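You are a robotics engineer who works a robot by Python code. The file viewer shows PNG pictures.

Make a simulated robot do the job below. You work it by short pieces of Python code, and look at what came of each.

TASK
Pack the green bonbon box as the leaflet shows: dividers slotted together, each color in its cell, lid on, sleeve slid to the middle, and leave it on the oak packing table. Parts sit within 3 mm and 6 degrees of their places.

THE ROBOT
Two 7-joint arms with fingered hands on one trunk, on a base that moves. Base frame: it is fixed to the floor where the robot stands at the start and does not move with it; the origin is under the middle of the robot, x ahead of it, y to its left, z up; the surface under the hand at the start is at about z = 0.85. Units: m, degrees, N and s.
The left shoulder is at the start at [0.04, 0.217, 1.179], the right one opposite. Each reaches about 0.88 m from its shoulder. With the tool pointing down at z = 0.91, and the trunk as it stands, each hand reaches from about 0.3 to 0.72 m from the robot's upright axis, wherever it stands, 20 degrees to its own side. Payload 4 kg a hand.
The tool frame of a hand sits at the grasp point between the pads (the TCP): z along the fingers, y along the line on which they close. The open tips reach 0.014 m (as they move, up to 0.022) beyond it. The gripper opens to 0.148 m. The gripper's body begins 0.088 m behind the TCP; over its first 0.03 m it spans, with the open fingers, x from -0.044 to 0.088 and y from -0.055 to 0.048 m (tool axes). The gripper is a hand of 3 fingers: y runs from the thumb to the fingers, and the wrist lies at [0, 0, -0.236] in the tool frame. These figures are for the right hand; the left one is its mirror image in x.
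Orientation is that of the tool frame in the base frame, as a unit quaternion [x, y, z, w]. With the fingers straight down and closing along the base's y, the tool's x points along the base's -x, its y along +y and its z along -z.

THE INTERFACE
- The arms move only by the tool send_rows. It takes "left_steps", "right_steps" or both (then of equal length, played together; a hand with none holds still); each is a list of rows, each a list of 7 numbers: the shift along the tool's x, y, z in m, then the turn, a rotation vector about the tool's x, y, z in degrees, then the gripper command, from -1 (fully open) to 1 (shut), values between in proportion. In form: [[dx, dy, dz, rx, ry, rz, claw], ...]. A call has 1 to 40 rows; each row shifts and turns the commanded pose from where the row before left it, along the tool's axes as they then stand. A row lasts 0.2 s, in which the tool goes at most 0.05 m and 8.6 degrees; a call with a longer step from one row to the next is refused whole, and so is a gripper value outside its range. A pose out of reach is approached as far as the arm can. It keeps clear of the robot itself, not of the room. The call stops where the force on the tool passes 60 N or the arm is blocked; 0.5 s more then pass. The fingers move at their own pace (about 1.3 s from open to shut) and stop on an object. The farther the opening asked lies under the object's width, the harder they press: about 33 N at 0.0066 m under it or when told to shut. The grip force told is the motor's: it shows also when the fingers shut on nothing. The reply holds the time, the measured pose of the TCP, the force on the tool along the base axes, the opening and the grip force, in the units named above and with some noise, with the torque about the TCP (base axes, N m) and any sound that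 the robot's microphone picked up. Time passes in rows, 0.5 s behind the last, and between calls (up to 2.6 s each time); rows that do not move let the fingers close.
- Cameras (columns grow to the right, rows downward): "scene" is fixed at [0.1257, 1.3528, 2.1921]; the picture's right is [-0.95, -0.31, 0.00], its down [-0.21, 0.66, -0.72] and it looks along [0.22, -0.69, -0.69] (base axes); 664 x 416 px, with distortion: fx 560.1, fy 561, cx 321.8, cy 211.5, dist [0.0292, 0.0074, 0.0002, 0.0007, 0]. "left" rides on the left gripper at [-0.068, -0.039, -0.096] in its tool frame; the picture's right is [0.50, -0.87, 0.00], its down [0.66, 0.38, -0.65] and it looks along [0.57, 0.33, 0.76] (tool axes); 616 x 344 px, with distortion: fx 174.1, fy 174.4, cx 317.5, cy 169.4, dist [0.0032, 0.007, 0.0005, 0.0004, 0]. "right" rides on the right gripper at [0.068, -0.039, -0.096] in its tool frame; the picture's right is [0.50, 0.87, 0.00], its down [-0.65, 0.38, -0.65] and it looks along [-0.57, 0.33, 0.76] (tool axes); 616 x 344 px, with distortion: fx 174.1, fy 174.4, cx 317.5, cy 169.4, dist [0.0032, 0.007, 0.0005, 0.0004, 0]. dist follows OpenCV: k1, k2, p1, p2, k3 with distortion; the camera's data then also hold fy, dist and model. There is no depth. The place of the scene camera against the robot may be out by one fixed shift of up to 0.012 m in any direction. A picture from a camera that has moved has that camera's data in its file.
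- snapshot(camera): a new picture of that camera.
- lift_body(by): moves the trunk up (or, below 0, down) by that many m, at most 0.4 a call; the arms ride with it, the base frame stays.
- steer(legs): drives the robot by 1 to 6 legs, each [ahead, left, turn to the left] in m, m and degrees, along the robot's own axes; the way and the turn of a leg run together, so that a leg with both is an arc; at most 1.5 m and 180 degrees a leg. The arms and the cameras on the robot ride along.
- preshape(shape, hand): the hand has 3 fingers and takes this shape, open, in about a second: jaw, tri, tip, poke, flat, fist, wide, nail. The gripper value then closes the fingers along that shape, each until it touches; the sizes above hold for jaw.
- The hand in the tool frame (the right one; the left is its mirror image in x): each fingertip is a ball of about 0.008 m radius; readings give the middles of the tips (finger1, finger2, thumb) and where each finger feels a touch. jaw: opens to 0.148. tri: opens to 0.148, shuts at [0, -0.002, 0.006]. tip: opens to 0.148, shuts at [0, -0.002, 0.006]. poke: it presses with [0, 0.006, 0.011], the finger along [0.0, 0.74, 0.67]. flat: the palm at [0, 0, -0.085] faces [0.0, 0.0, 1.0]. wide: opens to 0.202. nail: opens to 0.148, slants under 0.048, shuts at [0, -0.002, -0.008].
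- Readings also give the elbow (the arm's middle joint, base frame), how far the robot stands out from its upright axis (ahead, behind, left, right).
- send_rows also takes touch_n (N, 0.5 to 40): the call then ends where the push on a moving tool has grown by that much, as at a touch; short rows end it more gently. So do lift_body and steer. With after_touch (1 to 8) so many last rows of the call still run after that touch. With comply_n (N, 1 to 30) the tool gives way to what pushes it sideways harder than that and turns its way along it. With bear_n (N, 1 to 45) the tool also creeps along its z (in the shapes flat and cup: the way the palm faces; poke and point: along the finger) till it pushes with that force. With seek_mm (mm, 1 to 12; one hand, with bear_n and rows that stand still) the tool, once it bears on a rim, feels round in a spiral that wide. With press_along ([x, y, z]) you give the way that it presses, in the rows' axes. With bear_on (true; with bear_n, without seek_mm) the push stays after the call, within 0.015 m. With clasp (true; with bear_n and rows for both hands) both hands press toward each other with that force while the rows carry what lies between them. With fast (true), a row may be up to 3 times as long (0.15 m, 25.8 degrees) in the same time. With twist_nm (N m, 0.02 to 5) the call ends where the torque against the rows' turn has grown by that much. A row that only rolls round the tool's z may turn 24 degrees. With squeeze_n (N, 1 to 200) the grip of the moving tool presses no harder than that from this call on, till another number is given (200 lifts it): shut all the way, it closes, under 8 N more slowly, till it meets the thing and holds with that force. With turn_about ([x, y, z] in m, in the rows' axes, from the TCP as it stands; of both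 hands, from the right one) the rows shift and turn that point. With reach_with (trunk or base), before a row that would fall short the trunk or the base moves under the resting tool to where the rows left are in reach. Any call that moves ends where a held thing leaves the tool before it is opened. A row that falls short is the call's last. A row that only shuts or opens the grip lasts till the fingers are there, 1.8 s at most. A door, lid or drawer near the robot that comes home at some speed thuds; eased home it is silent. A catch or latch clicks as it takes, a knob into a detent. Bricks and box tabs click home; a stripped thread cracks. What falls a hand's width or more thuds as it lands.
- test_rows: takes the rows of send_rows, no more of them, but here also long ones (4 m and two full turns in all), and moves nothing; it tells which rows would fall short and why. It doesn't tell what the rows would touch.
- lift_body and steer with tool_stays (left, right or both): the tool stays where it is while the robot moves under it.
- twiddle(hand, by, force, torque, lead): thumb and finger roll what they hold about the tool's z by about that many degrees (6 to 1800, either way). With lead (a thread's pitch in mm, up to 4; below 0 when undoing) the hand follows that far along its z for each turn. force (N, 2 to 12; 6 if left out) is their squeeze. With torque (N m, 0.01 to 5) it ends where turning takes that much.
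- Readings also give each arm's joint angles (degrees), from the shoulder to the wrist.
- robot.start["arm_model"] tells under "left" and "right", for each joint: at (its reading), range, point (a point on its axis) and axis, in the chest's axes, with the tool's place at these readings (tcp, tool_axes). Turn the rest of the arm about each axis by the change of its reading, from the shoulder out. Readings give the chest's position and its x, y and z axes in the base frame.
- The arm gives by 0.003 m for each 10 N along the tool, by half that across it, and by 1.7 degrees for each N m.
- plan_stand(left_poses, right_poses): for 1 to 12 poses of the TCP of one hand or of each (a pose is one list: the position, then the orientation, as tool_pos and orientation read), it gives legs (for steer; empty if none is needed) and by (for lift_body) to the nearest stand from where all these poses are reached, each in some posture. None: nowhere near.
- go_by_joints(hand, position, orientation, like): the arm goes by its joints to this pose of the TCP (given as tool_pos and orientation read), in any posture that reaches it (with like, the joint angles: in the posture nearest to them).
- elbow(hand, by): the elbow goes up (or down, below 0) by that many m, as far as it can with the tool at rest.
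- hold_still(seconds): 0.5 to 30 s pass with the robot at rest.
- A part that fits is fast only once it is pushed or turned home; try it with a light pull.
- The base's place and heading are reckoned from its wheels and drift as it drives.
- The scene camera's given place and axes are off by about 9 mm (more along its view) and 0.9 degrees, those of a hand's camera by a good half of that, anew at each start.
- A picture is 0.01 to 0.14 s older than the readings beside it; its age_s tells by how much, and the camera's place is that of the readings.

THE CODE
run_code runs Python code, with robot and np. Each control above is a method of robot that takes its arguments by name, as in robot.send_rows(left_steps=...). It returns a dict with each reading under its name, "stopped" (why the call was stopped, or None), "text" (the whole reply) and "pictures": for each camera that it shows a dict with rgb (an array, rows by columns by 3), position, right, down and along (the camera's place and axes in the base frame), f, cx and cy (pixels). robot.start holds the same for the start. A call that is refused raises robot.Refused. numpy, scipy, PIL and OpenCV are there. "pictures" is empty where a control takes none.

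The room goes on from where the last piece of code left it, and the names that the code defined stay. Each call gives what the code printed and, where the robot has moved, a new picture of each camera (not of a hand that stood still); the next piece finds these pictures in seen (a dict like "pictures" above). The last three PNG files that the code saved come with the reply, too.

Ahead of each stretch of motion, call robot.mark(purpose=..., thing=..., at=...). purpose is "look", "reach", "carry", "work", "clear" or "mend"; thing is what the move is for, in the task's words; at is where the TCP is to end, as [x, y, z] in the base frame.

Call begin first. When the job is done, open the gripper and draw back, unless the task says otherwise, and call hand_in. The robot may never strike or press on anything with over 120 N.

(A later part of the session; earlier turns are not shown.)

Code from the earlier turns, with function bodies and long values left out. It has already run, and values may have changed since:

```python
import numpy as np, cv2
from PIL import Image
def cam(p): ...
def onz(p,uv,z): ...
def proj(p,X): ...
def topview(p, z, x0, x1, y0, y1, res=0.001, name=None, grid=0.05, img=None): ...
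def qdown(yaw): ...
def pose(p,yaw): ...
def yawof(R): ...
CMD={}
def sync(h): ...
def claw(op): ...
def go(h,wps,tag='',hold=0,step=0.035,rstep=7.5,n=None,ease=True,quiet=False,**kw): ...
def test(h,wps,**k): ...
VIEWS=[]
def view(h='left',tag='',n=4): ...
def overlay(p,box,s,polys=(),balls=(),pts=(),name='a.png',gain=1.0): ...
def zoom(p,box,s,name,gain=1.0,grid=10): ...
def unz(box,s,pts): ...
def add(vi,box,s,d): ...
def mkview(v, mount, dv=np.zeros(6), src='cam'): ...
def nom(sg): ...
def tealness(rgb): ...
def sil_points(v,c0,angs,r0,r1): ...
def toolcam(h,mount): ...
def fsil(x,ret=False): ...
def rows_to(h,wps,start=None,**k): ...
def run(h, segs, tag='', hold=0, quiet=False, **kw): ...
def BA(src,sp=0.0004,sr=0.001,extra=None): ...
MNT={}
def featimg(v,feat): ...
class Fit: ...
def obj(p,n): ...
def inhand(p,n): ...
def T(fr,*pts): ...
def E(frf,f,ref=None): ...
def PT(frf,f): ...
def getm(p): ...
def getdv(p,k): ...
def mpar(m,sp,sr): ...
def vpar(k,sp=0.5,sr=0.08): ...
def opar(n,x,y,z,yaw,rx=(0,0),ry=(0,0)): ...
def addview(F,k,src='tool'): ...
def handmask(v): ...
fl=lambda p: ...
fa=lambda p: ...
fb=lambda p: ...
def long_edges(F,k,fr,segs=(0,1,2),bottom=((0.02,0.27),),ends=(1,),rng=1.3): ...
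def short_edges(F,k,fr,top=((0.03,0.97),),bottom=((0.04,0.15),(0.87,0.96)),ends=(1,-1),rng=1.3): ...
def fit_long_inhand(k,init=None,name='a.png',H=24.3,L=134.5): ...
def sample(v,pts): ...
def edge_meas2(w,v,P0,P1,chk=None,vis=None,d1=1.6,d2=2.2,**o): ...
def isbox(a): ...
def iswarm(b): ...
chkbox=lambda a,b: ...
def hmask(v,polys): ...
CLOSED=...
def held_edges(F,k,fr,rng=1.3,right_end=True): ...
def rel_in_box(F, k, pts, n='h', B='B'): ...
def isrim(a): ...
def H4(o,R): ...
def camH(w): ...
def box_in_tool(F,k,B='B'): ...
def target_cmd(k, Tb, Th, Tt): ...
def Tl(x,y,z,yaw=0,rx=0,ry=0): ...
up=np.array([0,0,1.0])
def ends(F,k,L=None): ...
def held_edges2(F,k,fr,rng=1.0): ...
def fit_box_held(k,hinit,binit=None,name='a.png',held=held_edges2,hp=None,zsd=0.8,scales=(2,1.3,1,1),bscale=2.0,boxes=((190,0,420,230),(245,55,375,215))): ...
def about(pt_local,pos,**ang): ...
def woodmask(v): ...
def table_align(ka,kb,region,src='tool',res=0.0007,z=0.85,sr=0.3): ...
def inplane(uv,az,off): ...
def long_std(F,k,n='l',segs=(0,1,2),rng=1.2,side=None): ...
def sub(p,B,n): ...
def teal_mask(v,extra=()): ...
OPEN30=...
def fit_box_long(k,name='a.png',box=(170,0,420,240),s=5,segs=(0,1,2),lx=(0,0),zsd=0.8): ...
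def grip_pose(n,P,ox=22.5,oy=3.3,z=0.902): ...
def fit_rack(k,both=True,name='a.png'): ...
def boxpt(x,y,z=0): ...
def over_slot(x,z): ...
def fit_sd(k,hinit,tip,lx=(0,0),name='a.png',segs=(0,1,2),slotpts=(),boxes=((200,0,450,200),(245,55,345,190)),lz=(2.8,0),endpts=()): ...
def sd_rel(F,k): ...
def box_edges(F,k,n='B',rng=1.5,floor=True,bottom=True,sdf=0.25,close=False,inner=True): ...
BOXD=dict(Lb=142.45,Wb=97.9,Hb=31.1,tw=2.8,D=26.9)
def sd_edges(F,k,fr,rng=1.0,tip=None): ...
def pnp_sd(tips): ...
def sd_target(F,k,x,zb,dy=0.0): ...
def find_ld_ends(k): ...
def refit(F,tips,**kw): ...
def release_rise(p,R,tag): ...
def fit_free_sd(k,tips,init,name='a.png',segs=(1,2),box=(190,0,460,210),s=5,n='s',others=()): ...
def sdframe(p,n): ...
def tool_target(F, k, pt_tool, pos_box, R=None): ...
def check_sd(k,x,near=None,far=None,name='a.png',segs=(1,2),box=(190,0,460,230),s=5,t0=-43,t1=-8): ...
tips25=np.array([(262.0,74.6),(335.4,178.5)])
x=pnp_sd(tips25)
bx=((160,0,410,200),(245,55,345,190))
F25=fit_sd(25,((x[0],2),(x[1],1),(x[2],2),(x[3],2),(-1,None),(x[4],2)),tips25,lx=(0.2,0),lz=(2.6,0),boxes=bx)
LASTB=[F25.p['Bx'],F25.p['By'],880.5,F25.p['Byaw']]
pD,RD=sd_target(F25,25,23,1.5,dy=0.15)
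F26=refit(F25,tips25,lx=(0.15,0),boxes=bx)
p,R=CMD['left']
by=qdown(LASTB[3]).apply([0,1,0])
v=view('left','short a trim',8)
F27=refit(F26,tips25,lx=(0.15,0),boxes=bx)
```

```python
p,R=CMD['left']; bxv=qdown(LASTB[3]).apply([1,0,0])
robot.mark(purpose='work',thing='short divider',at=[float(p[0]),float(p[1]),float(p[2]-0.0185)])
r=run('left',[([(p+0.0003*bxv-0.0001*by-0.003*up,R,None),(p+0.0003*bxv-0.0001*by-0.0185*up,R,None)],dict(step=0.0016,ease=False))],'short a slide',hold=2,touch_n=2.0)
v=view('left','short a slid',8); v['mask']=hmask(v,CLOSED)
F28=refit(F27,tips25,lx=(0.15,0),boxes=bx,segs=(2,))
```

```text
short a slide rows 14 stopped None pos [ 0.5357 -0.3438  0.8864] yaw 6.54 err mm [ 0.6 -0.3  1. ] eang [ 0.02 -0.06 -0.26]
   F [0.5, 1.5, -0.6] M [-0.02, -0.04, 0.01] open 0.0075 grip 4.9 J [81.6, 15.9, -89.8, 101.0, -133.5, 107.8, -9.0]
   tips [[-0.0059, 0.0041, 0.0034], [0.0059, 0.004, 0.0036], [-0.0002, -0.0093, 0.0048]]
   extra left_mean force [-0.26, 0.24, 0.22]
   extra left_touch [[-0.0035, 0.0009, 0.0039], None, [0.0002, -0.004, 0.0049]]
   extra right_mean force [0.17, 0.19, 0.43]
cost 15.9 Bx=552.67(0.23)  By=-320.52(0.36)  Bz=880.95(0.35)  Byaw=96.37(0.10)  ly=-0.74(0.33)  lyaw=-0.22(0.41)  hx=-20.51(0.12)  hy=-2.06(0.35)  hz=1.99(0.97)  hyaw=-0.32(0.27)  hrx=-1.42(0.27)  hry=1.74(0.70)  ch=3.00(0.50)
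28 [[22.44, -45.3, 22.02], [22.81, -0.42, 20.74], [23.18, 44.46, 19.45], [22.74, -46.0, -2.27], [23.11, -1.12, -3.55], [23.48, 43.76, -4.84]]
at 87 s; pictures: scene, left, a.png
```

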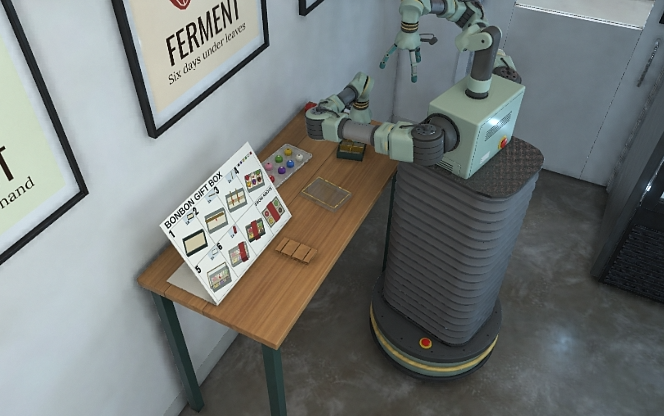

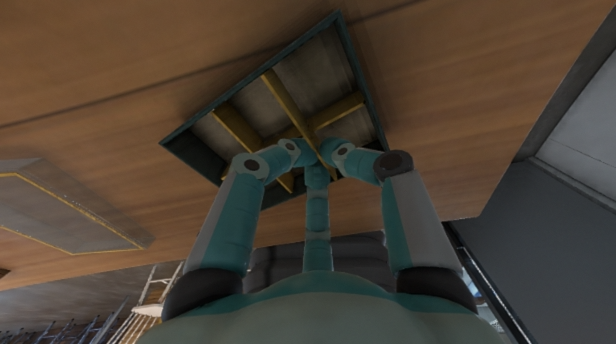

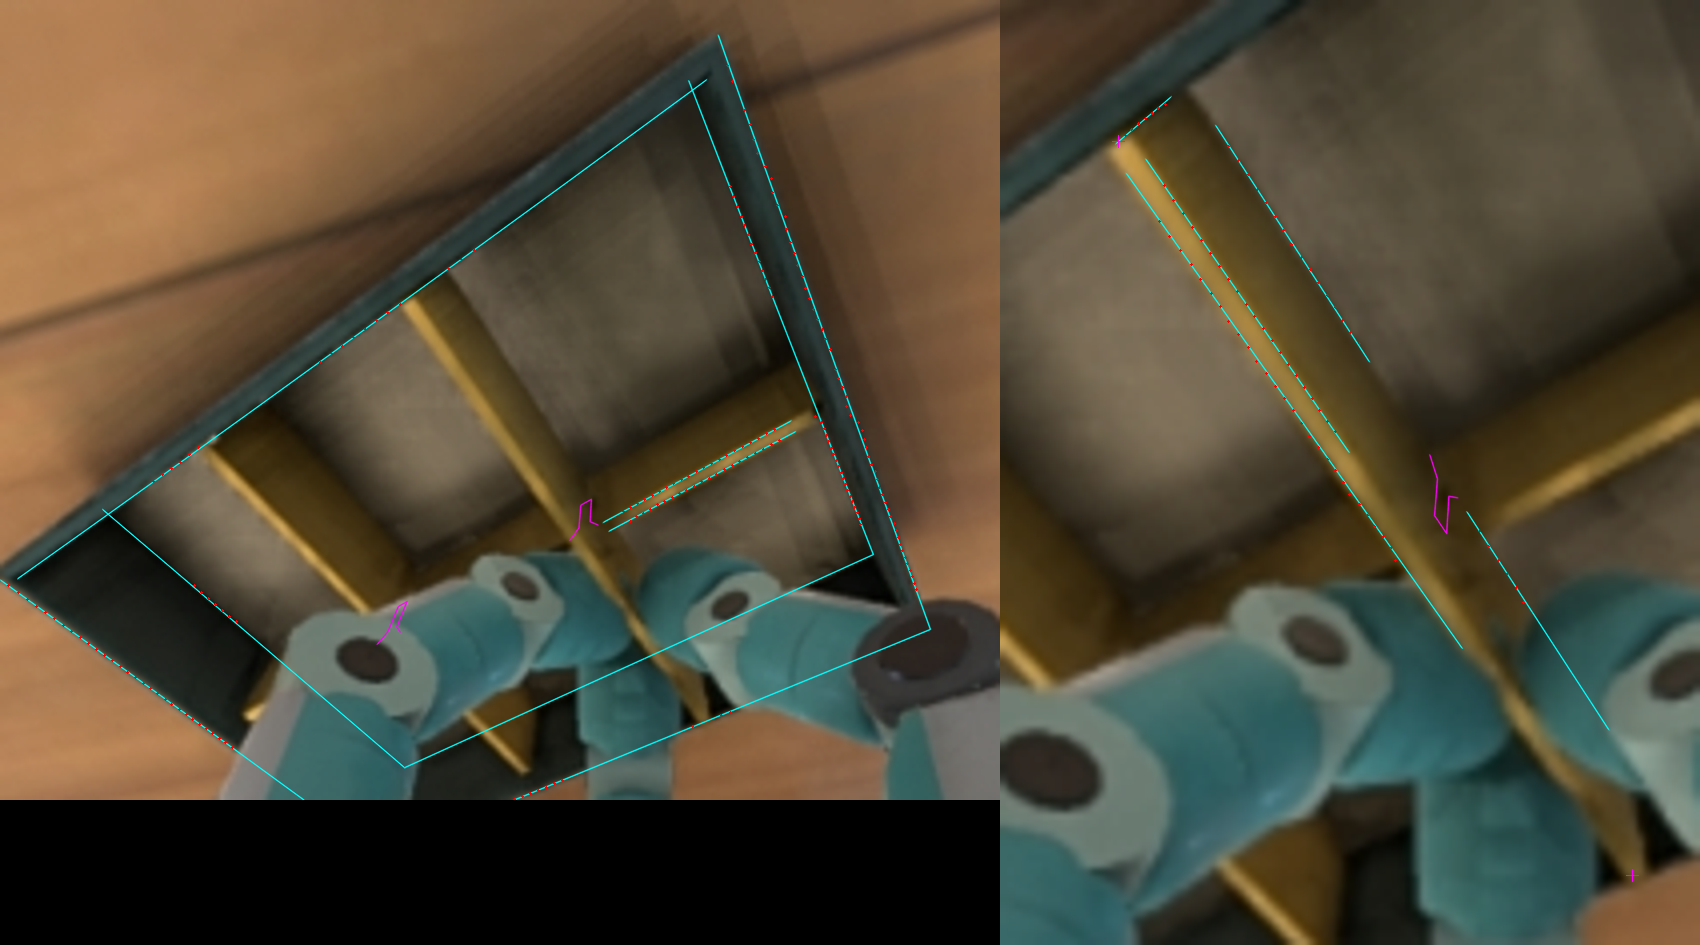

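```python
p,R=CMD['left']
robot.mark(purpose='clear',thing='short divider',at=[float(p[0]),float(p[1]),float(p[2]+0.025)])
r=run('left',[([(p+0.0006*by,R,claw(0.012))],dict(n=1)),([(p+0.0006*by,R,None)],dict(n=3)),([(p+0.0006*by+0.005*up,R,None)],dict(n=2,ease=False)),([(p+0.0006*by+0.026*up,R,claw(0.024))],dict(n=3,ease=False))],'release short a',hold=1)
v=view('left','short a released',8); v['mask']=hmask(v,OPEN30); print(len(VIEWS)-1)
zoom(v,(160,0,410,210),6,'a.png',1.8,20)
```

```text
release short a rows 10 stopped None pos [ 0.5333 -0.3442  0.9102] yaw 6.65 err mm [-1.2 -0.7 -1.2] eang [ 0.14 -0.05 -0.14]
   F [0.4, -0.3, 0.1] M [0.0, -0.03, -0.02] open 0.0238 grip 0.0 J [84.3, 15.8, -88.7, 101.8, -131.5, 109.7, -9.1]
   tips [[-0.0162, 0.0105, 0.0058], [0.0167, 0.01, 0.0064], [0.0001, -0.0201, 0.0066]]
29
at 89 s; pictures: scene, left, a.png
```

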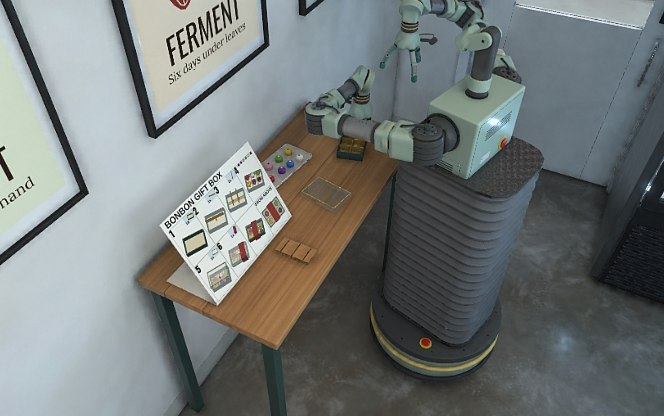

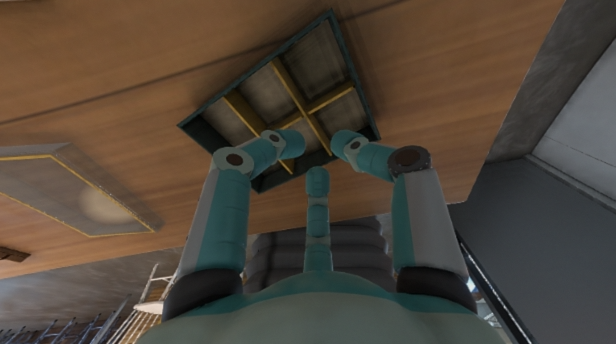

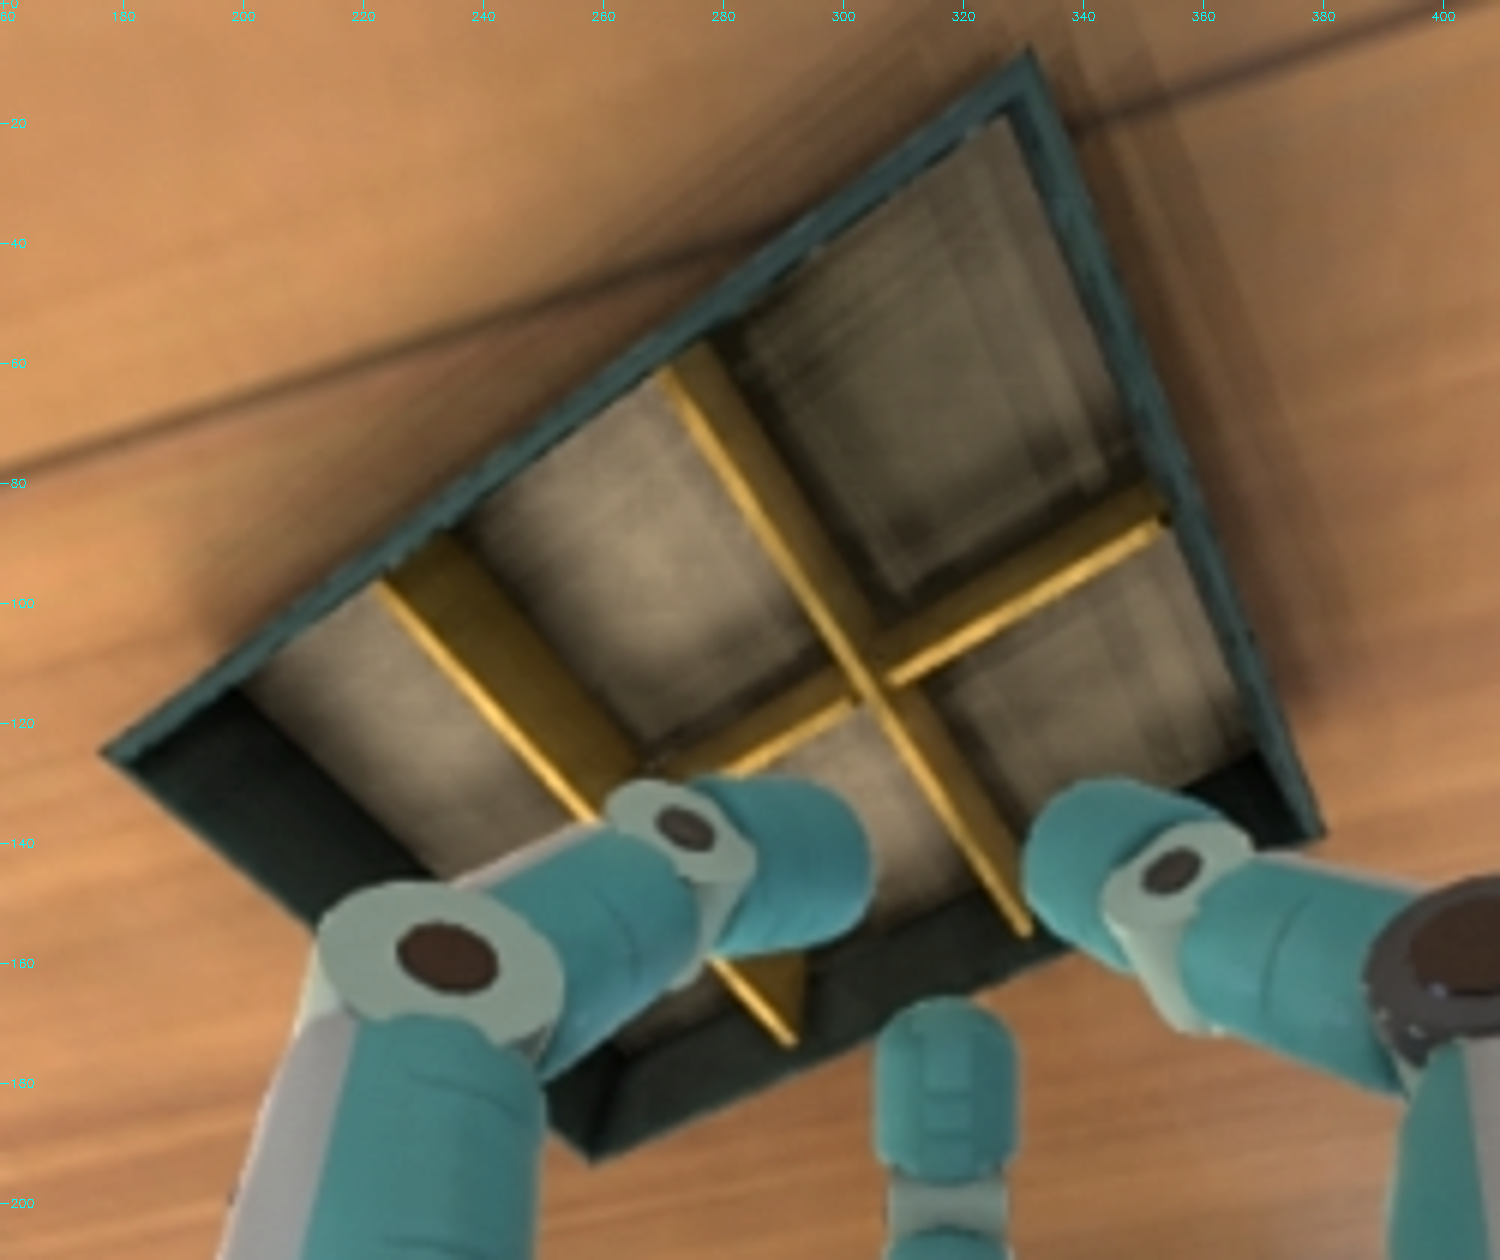

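```python
G=check_sd(29,23,near=(330.3,155.2),name='a.png',box=(160,0,410,200),s=4,segs=(2,1),t0=-40)
G2=check_sd(29,-23,near=(291.4,173.4),name='a.png',box=(160,0,410,200),s=4,segs=(2,1),t0=-40)
LASTB=[G.p['Bx'],G.p['By'],880.5,G.p['Byaw']]
zoom(VIEWS[0],(90,0,250,95),9,'b.png',1.3,10)
zoom(VIEWS[2],(500,100,616,200),10,'c.png',1.2,10)
```

```text
code22:62: RuntimeWarning: invalid value encountered in sqrt
  s.err=dict(zip(s.free,np.sqrt(np.diag(np.linalg.pinv(r.jac.T@r.jac))))); s.cost=r.cost
cost 14.2 Bx=551.56(0.43)  By=-320.61(0.41)  Bz=879.73(0.39)  Byaw=96.31(0.11)  ly=2.35(0.34)  lyaw=1.53(0.49)  sx=23.11(0.29)  sy=-0.40(0.48)  sz=3.41(1.08)  syaw=-0.13(0.37)  sry=-0.04(0.94)
cost 12.5 Bx=551.57(0.43)  By=-320.61(0.42)  Bz=879.72(0.39)  Byaw=96.32(0.11)  ly=-28785.85(0.00)  lyaw=-41434.71(nan)  sx=-22.91(0.43)  sy=-0.37(0.44)  sz=3.05(0.76)  syaw=0.01(0.60)  sry=0.02(0.85)
at 89 s; pictures: a.png, b.png, c.png
```

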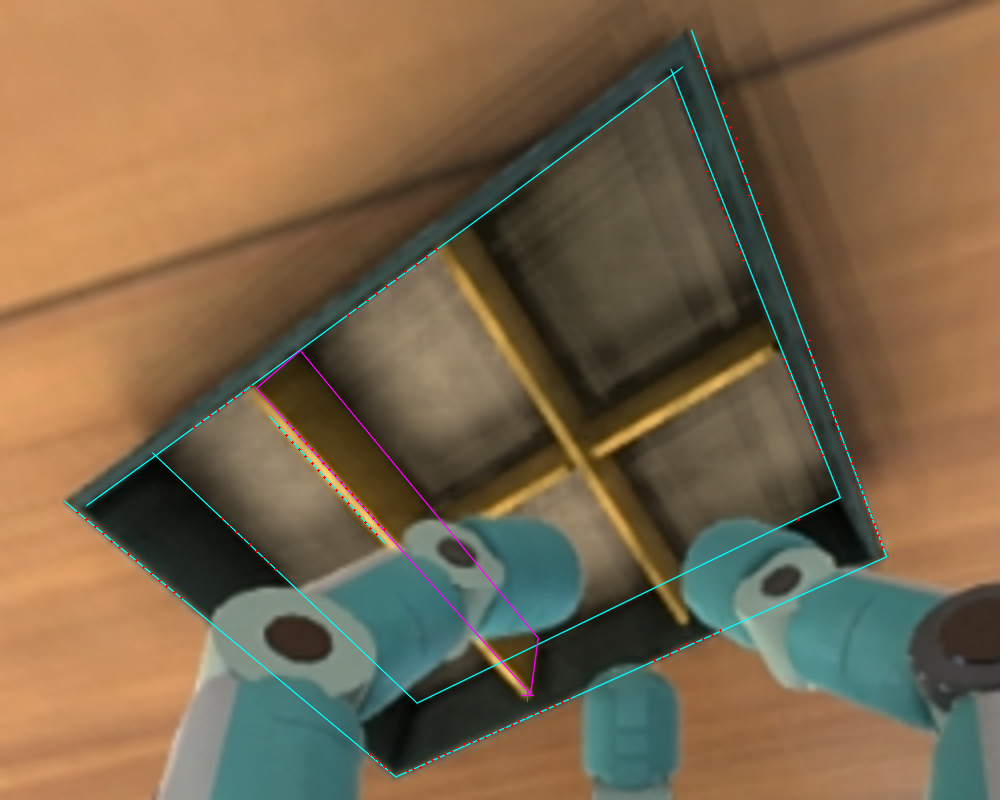

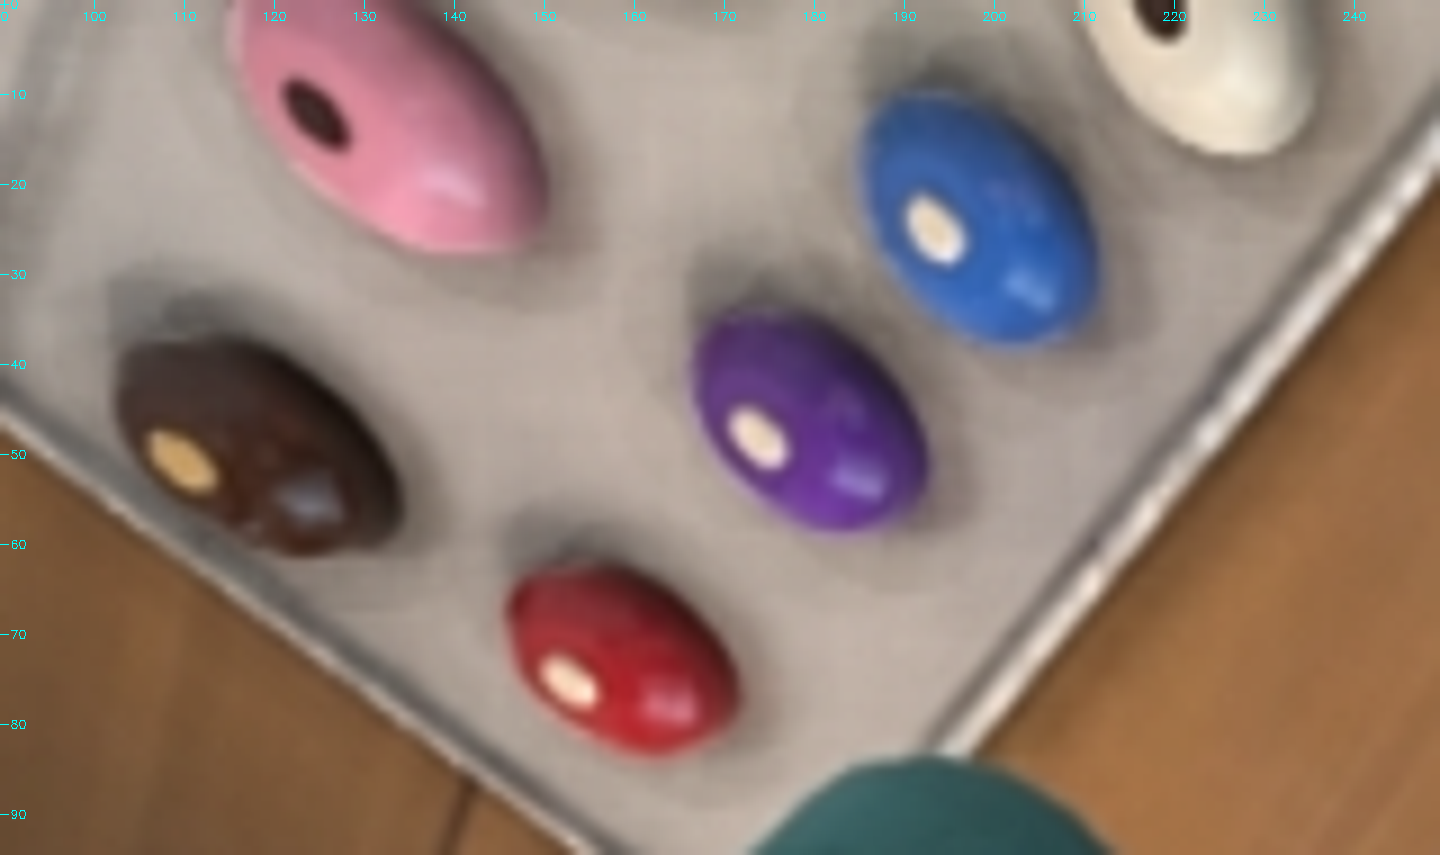

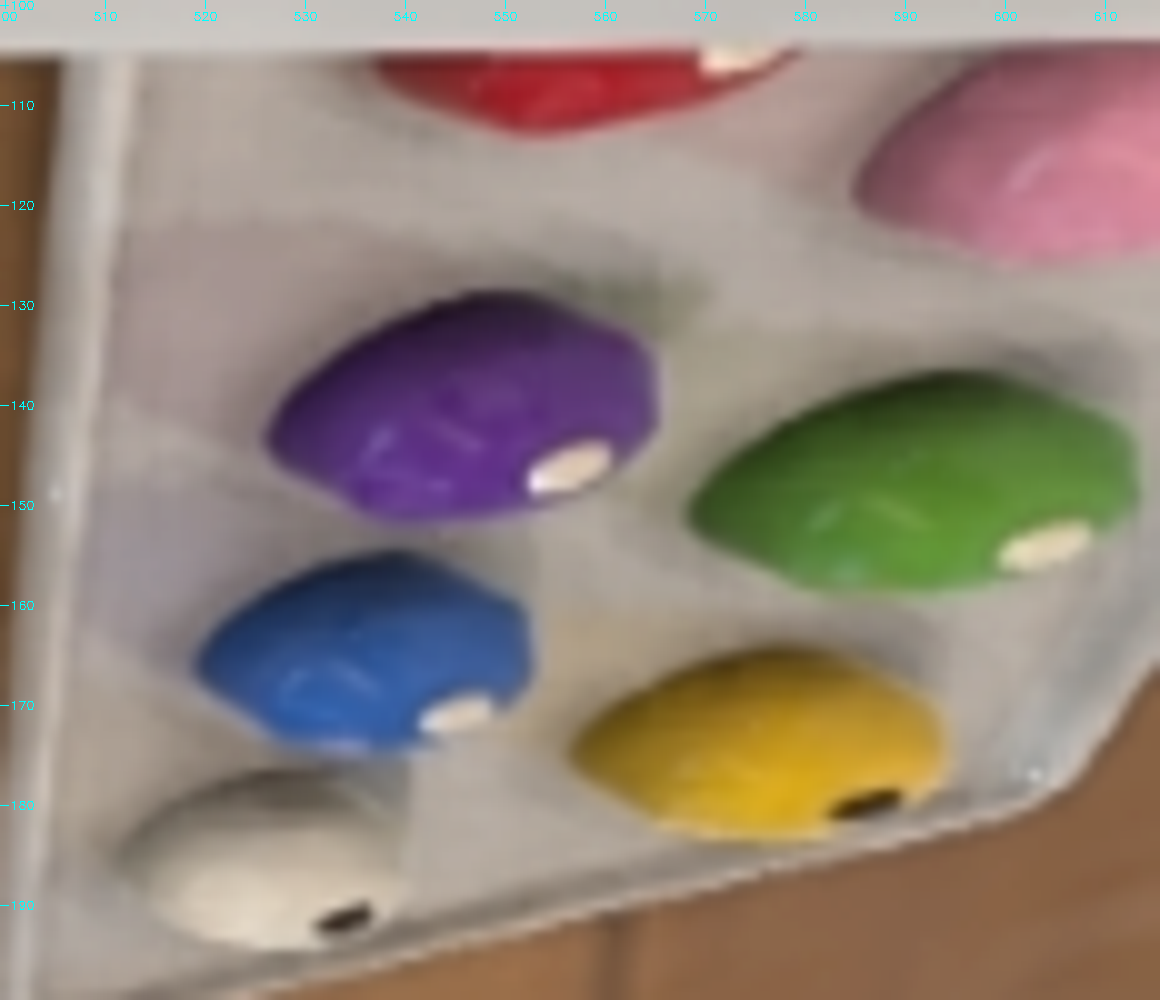

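```python
w=G.views[29][1](G.p); o,R=obj(G.p,'B')
for uv in [(308.2,112.8),(351.5,88.2),(301.5,116.6),(284,127.2)]:
    X=onz(w,uv,o[2]-0.003); print(((X-o)@R*1000).round(1))
def virt(w,X,half=0.03,N=400):
    c=cam(w)[0]; d=np.array(X)-c; D=np.linalg.norm(d); d/=D; rt=np.cross(d,[0,0,1.0]); rt/=np.linalg.norm(rt); dn=np.cross(d,rt)
    s=np.linspace(-half,half,N); G_=np.array(X)+s[None,:,None]*rt+s[:,None,None]*dn
    uv=proj(w,G_.reshape(-1,3)).reshape(N,N,2).astype(np.float32); im=cv2.remap(w['rgb'],uv[...,0],uv[...,1],cv2.INTER_CUBIC)
    im=np.ascontiguousarray(np.clip(im*1.3,0,255).astype(np.uint8))
    for t in np.arange(-half,half+1e-6,0.01):
        j=int((t+half)/2/half*(N-1)); cv2.line(im,(j,0),(j,8),(0,255,255),1); cv2.line(im,(0,j),(8,j),(0,255,255),1)
    cv2.putText(im,'el %.0f D %.0f'%(np.degrees(np.arcsin(-d[2])),D*1000),(12,N-8),0,0.5,(0,255,255),1)
    return im
W=lambda k:mkview(VIEWS[k],MNT['tool'],src='tool')
ims=[virt(W(0),[0.7577,-0.0986,0.864]),virt(W(2),[0.7577,-0.0986,0.864]),virt(W(2),[0.7215,-0.1862,0.864]),virt(W(14),[0.7215,-0.1862,0.864])]
Image.fromarray(np.vstack([np.hstack(ims[:2]),np.hstack(ims[2:])])).save('a.png')
topview(W(0),0.875,0.68,0.88,-0.28,0.02,res=0.00025,name='b.png',grid=0.02)
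topview(W(2),0.875,0.68,0.88,-0.28,0.02,res=0.00025,name='c.png',grid=0.02)
```

```text
[26.8 -2.7  3. ]
[64.5 -2.6  3. ]
[20.4 -2.7  3. ]
[ 2.3 -2.2  3. ]
at 89 s; pictures: a.png, b.png, c.png
```

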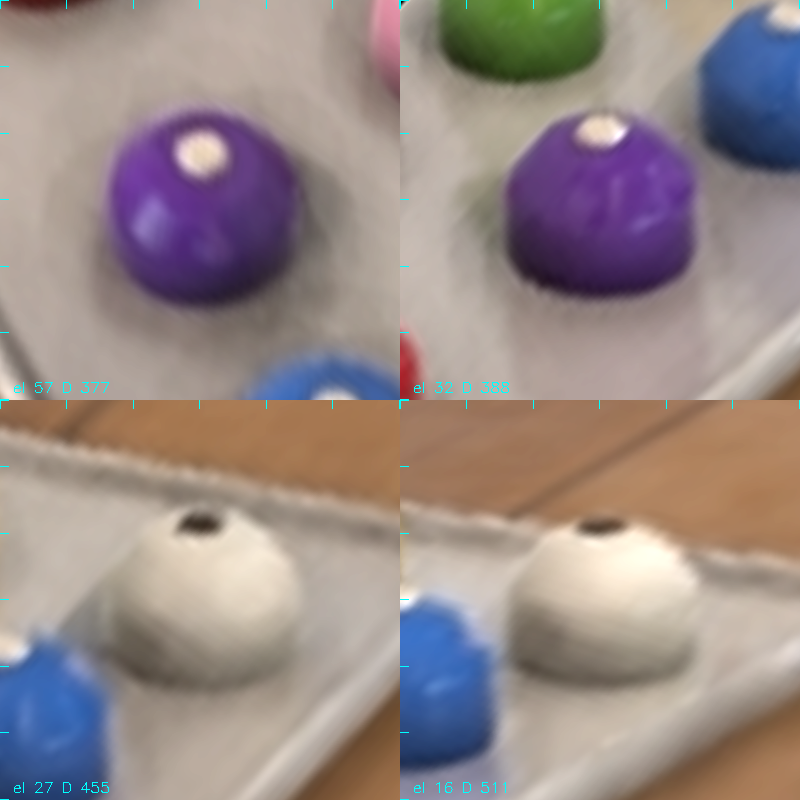

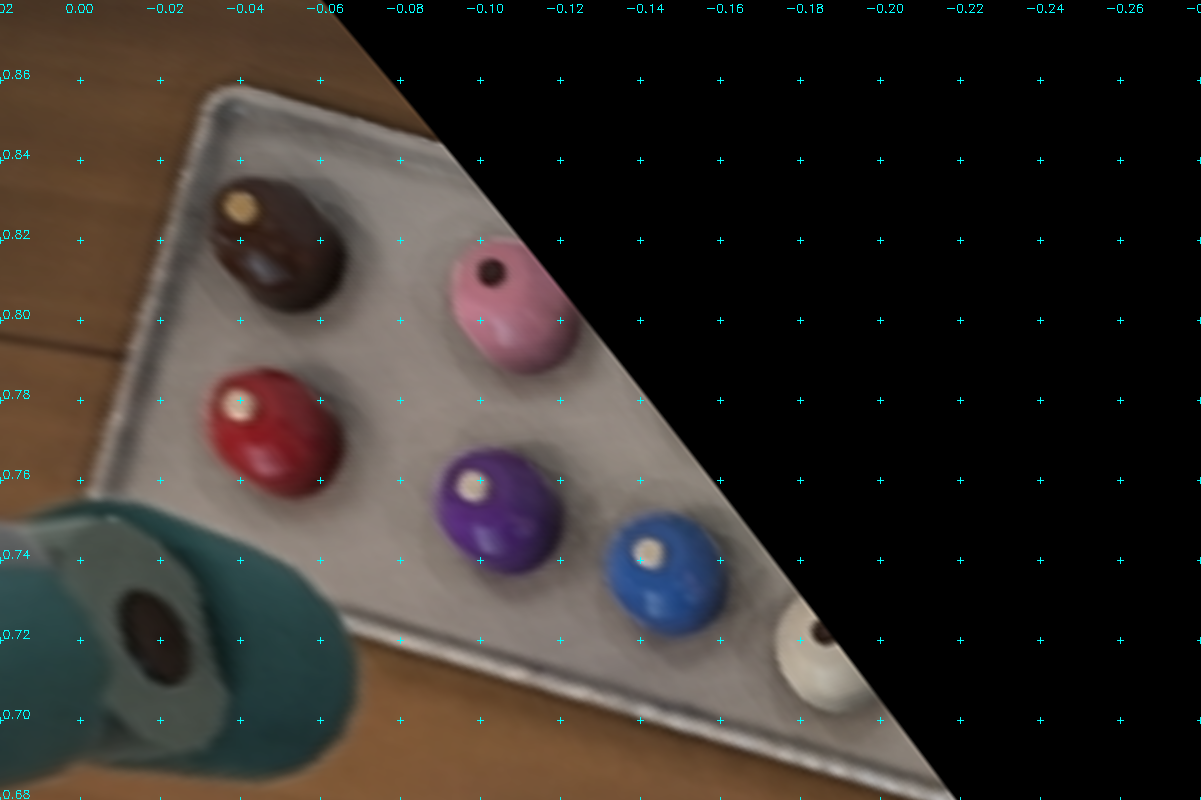

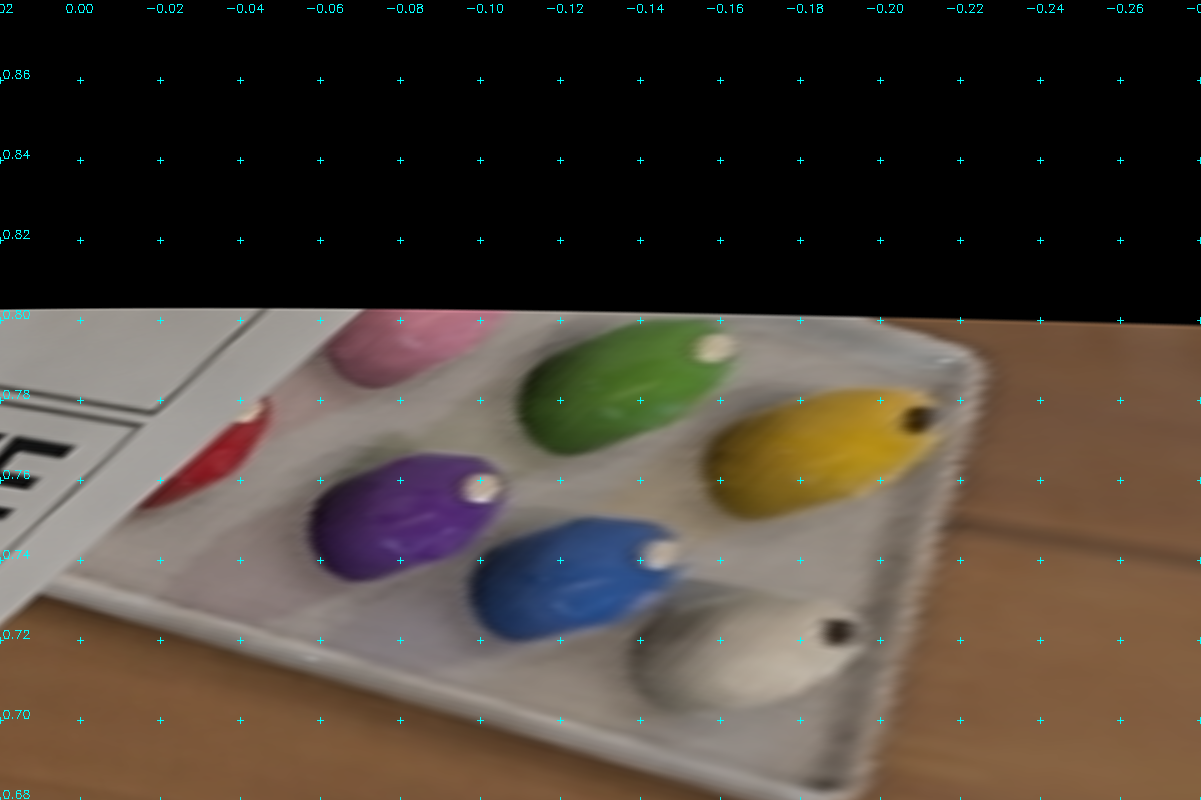

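```python
def box_only(k,zsd=0.8,B0=None,scales=(3,2,1.2),show=False):
    b=B0 or LASTB
    par={**mpar(MNT['tool'],0,0),**opar('B',b[0],b[1],(880.4,zsd),b[3]),**{a:(y,0) for a,y in BOXD.items()},**vpar(k,0,0)}
    par['v%sa'%k]=(0,0.15); par['v%sb'%k]=(0,0.15)
    F=Fit(par); addview(F,k); box_edges(F,k,rng=1.3,floor=False); F.solve(scales=scales,show=False)
    G=Fit(par); G.p.update(F.p); addview(G,k); box_edges(G,k,rng=1.0,sdf=0.4); G.solve(scales=(1.3,1),show=show,only=lambda k:k[0]!='v'); return G
def boxview(F,k,z,name=None,res=0.2,gain=1.7,half=(80,56)):
    # top view of the plane z (mm under the rim) in the box's axes; up = far side, right = +x
    w=F.views[k][1](F.p); o,R=obj(F.p,'B'); xs=np.arange(-half[0],half[0],res); ys=np.arange(-half[1],half[1],res); Xg,Yg=np.meshgrid(xs,ys)
    uv=proj(w,o+np.c_[Xg.ravel(),Yg.ravel(),np.full(Xg.size,z)]*1e-3@R.T).reshape(*Xg.shape,2).astype(np.float32)
    im=np.ascontiguousarray(np.clip(cv2.remap(VIEWS[k]['rgb'],uv[...,0],uv[...,1],cv2.INTER_CUBIC)*float(gain),0,255).astype(np.uint8))
    P_=lambda x,y:(int(round((x+half[0])/res)),int(round((y+half[1])/res)))
    for x in (-23,23): cv2.line(im,P_(x,-45),P_(x,45),(0,255,255),1)
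    cv2.line(im,P_(-67,0),P_(67,0),(0,255,255),1); cv2.rectangle(im,P_(-68.4,-46.15),P_(68.4,46.15),(0,255,255),1)
    for x in (-46.2,0,46.2):
        for y in (-23.6,23.6): cv2.circle(im,P_(x,y),int(3/res),(255,0,255),1)
    if name: Image.fromarray(im).save(name)
    return im
A=[]
for k in (25,29):
    F=box_only(k); A.append(np.hstack([boxview(F,k,3.0),boxview(F,k,26.9,gain=2.4)]))
Image.fromarray(np.vstack(A)).save('a.png')
```

```text
at 89 s; pictures: a.png
```

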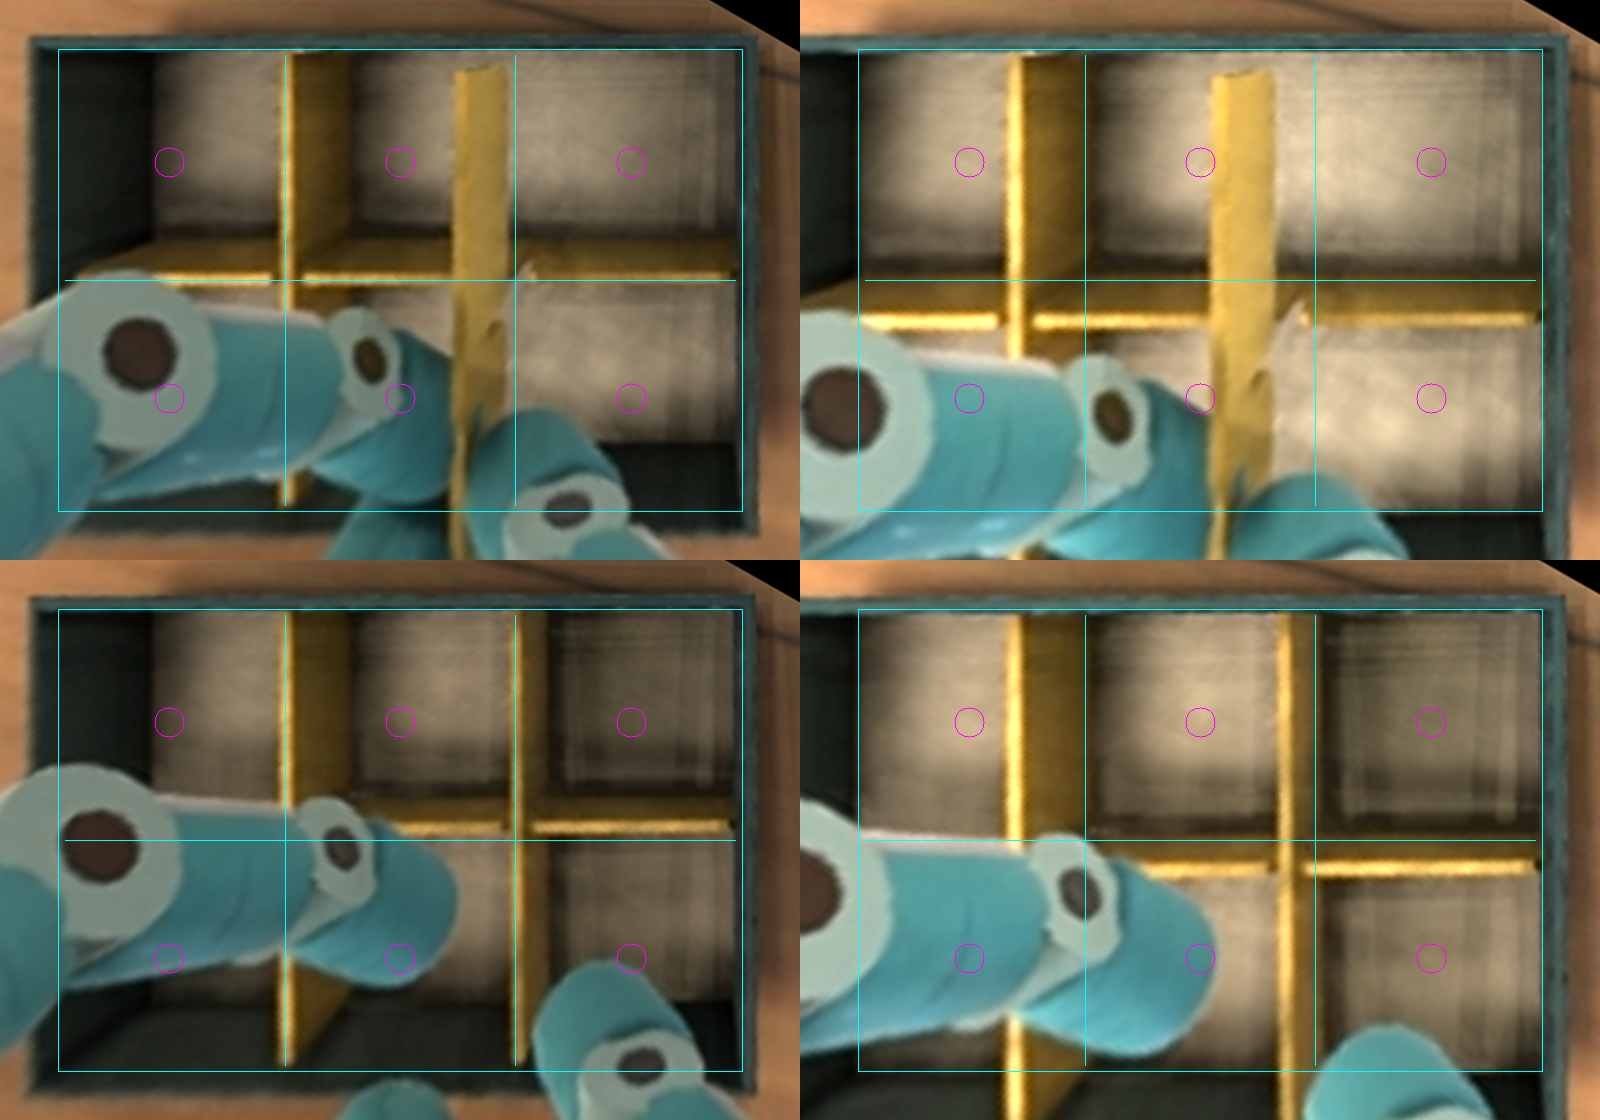

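```python
F29=box_only(29); LASTB=[F29.p['Bx'],F29.p['By'],880.4,F29.p['Byaw']]
p,R=CMD['left']
tip1=(-21.65,12.5,6)
qa=tool_target(F29,29,tip1,(4.5,-15.5,-13)); qb=tool_target(F29,29,tip1,(4.5,-15.0,-1.2))
robot.mark(purpose='mend',thing='long divider',at=[float(x) for x in qb])
r=run('left',[([(qa,R,claw(0.034))],dict(n=3,ease=False)),([(qb,R,None)],dict(n=4,ease=False))],'beside long',hold=1,touch_n=2.0)
v=view('left','beside long',8); v['mask']=hmask(v,OPEN30); k=len(VIEWS)-1
def tips_in_box(F,k): return ((np.c_[VIEWS[k]['tips'],np.ones(3)]@np.linalg.inv(box_in_tool(F,k)).T)[:,:3]*1000).round(1)
F=box_only(k,show=True); print(k,tips_in_box(F,k)); boxview(F,k,3.0,'a.png',res=0.125)
```

```text
beside long rows 8 stopped None pos [ 0.547  -0.337   0.8879] yaw 6.65 err mm [-1.6  0.5 -0.3] eang [ 0.14 -0.17 -0.14]
   F [-0.9, 0.0, 0.0] M [-0.03, 0.04, 0.01] open 0.0332 grip 0.1 J [82.2, 17.2, -90.0, 100.2, -132.5, 107.1, -10.6]
   tips [[-0.0225, 0.0111, 0.0064], [0.0222, 0.012, 0.0055], [0.0003, -0.0247, 0.0055]]
cost 11.2 Bx=551.37(0.25)  By=-319.67(0.38)  Bz=880.68(0.35)  Byaw=96.38(0.06)
30 [[  5.2 -15.9  -1.1]
 [  4.5  28.8  -2. ]
 [ 41.1   6.8  -2.3]]
at 91 s; pictures: scene, left, a.png
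```

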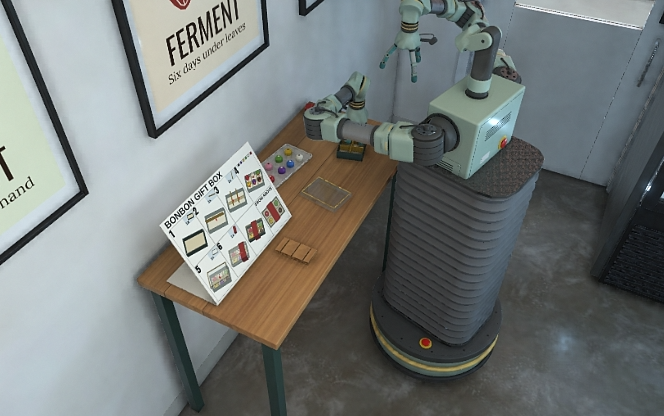

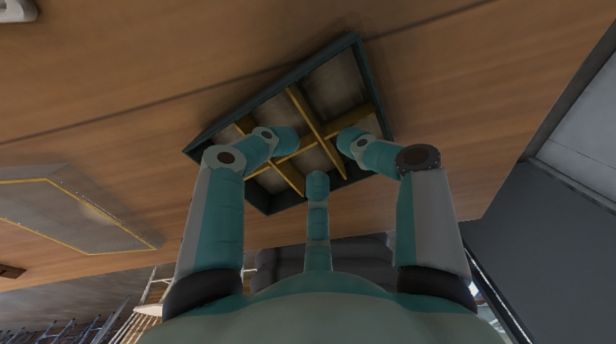

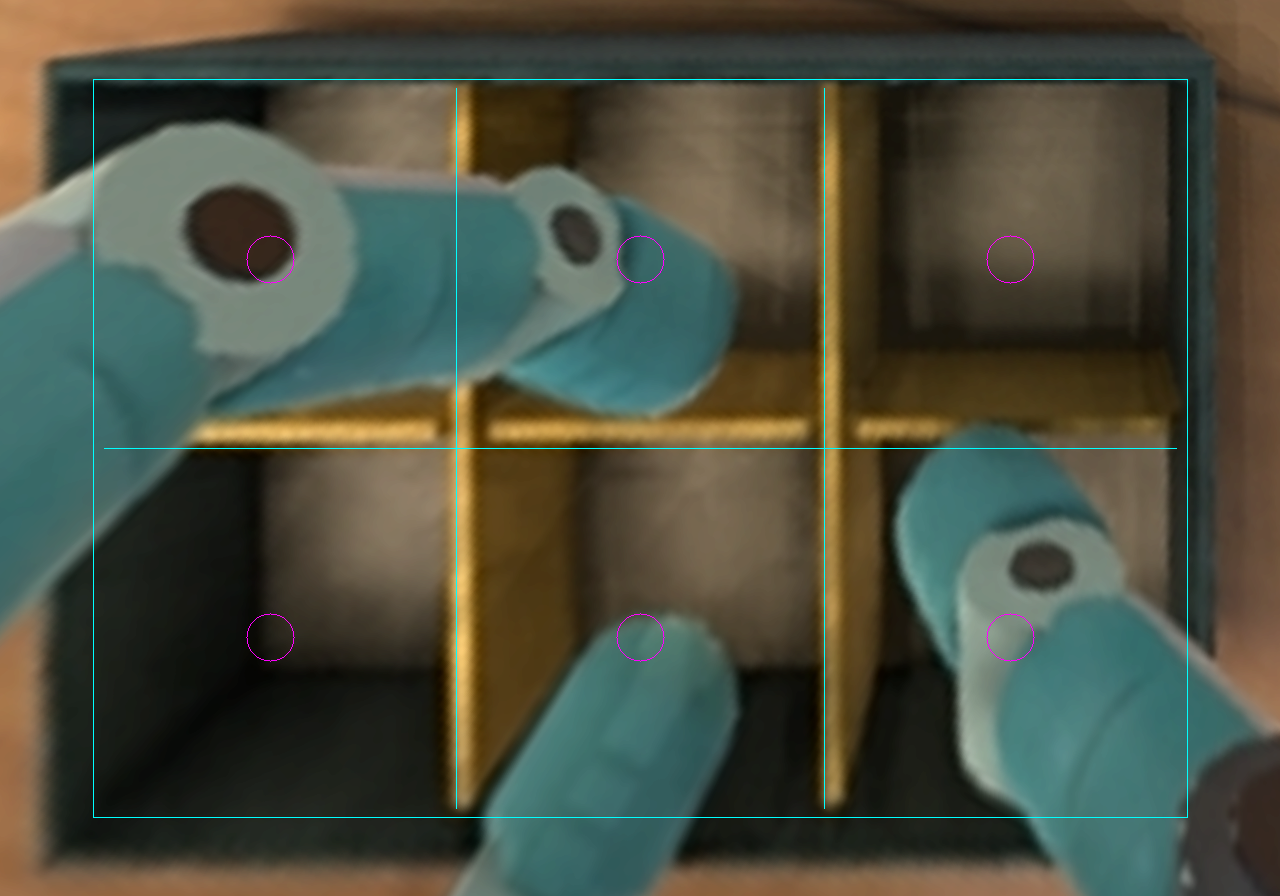

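```python
p,R=CMD['left']; by=qdown(LASTB[3]).apply([0,1,0])
r=run('left',[([(p+0.0052*by,R,None)],dict(n=4,ease=False))],'nudge long',hold=1,touch_n=2.0)
v=view('left','nudged',8); v['mask']=hmask(v,OPEN30); k=len(VIEWS)-1
F=box_only(k,show=True); print(k,tips_in_box(F,k)); boxview(F,k,3.0,'a.png',res=0.125)
```

```text
nudge long rows 5 stopped None pos [ 0.5427 -0.3381  0.8875] yaw 6.65 err mm [-0.7  0.  -0.7] eang [ 0.14 -0.17 -0.14]
   F [-0.2, 0.2, -0.3] M [0.0, -0.03, -0.01] open 0.0332 grip 0.0 J [82.1, 17.1, -90.1, 100.9, -132.7, 107.2, -9.9]
   tips [[-0.0225, 0.0111, 0.0064], [0.0222, 0.012, 0.0055], [0.0003, -0.0247, 0.0055]]
cost 9.4 Bx=551.51(0.23)  By=-320.74(0.36)  Bz=881.00(0.33)  Byaw=96.40(0.05)
31 [[  4.9 -11.6  -0.3]
 [  4.1  33.1  -1.1]
 [ 40.7  11.1  -1.5]]
at 93 s; pictures: scene, left, a.png
```

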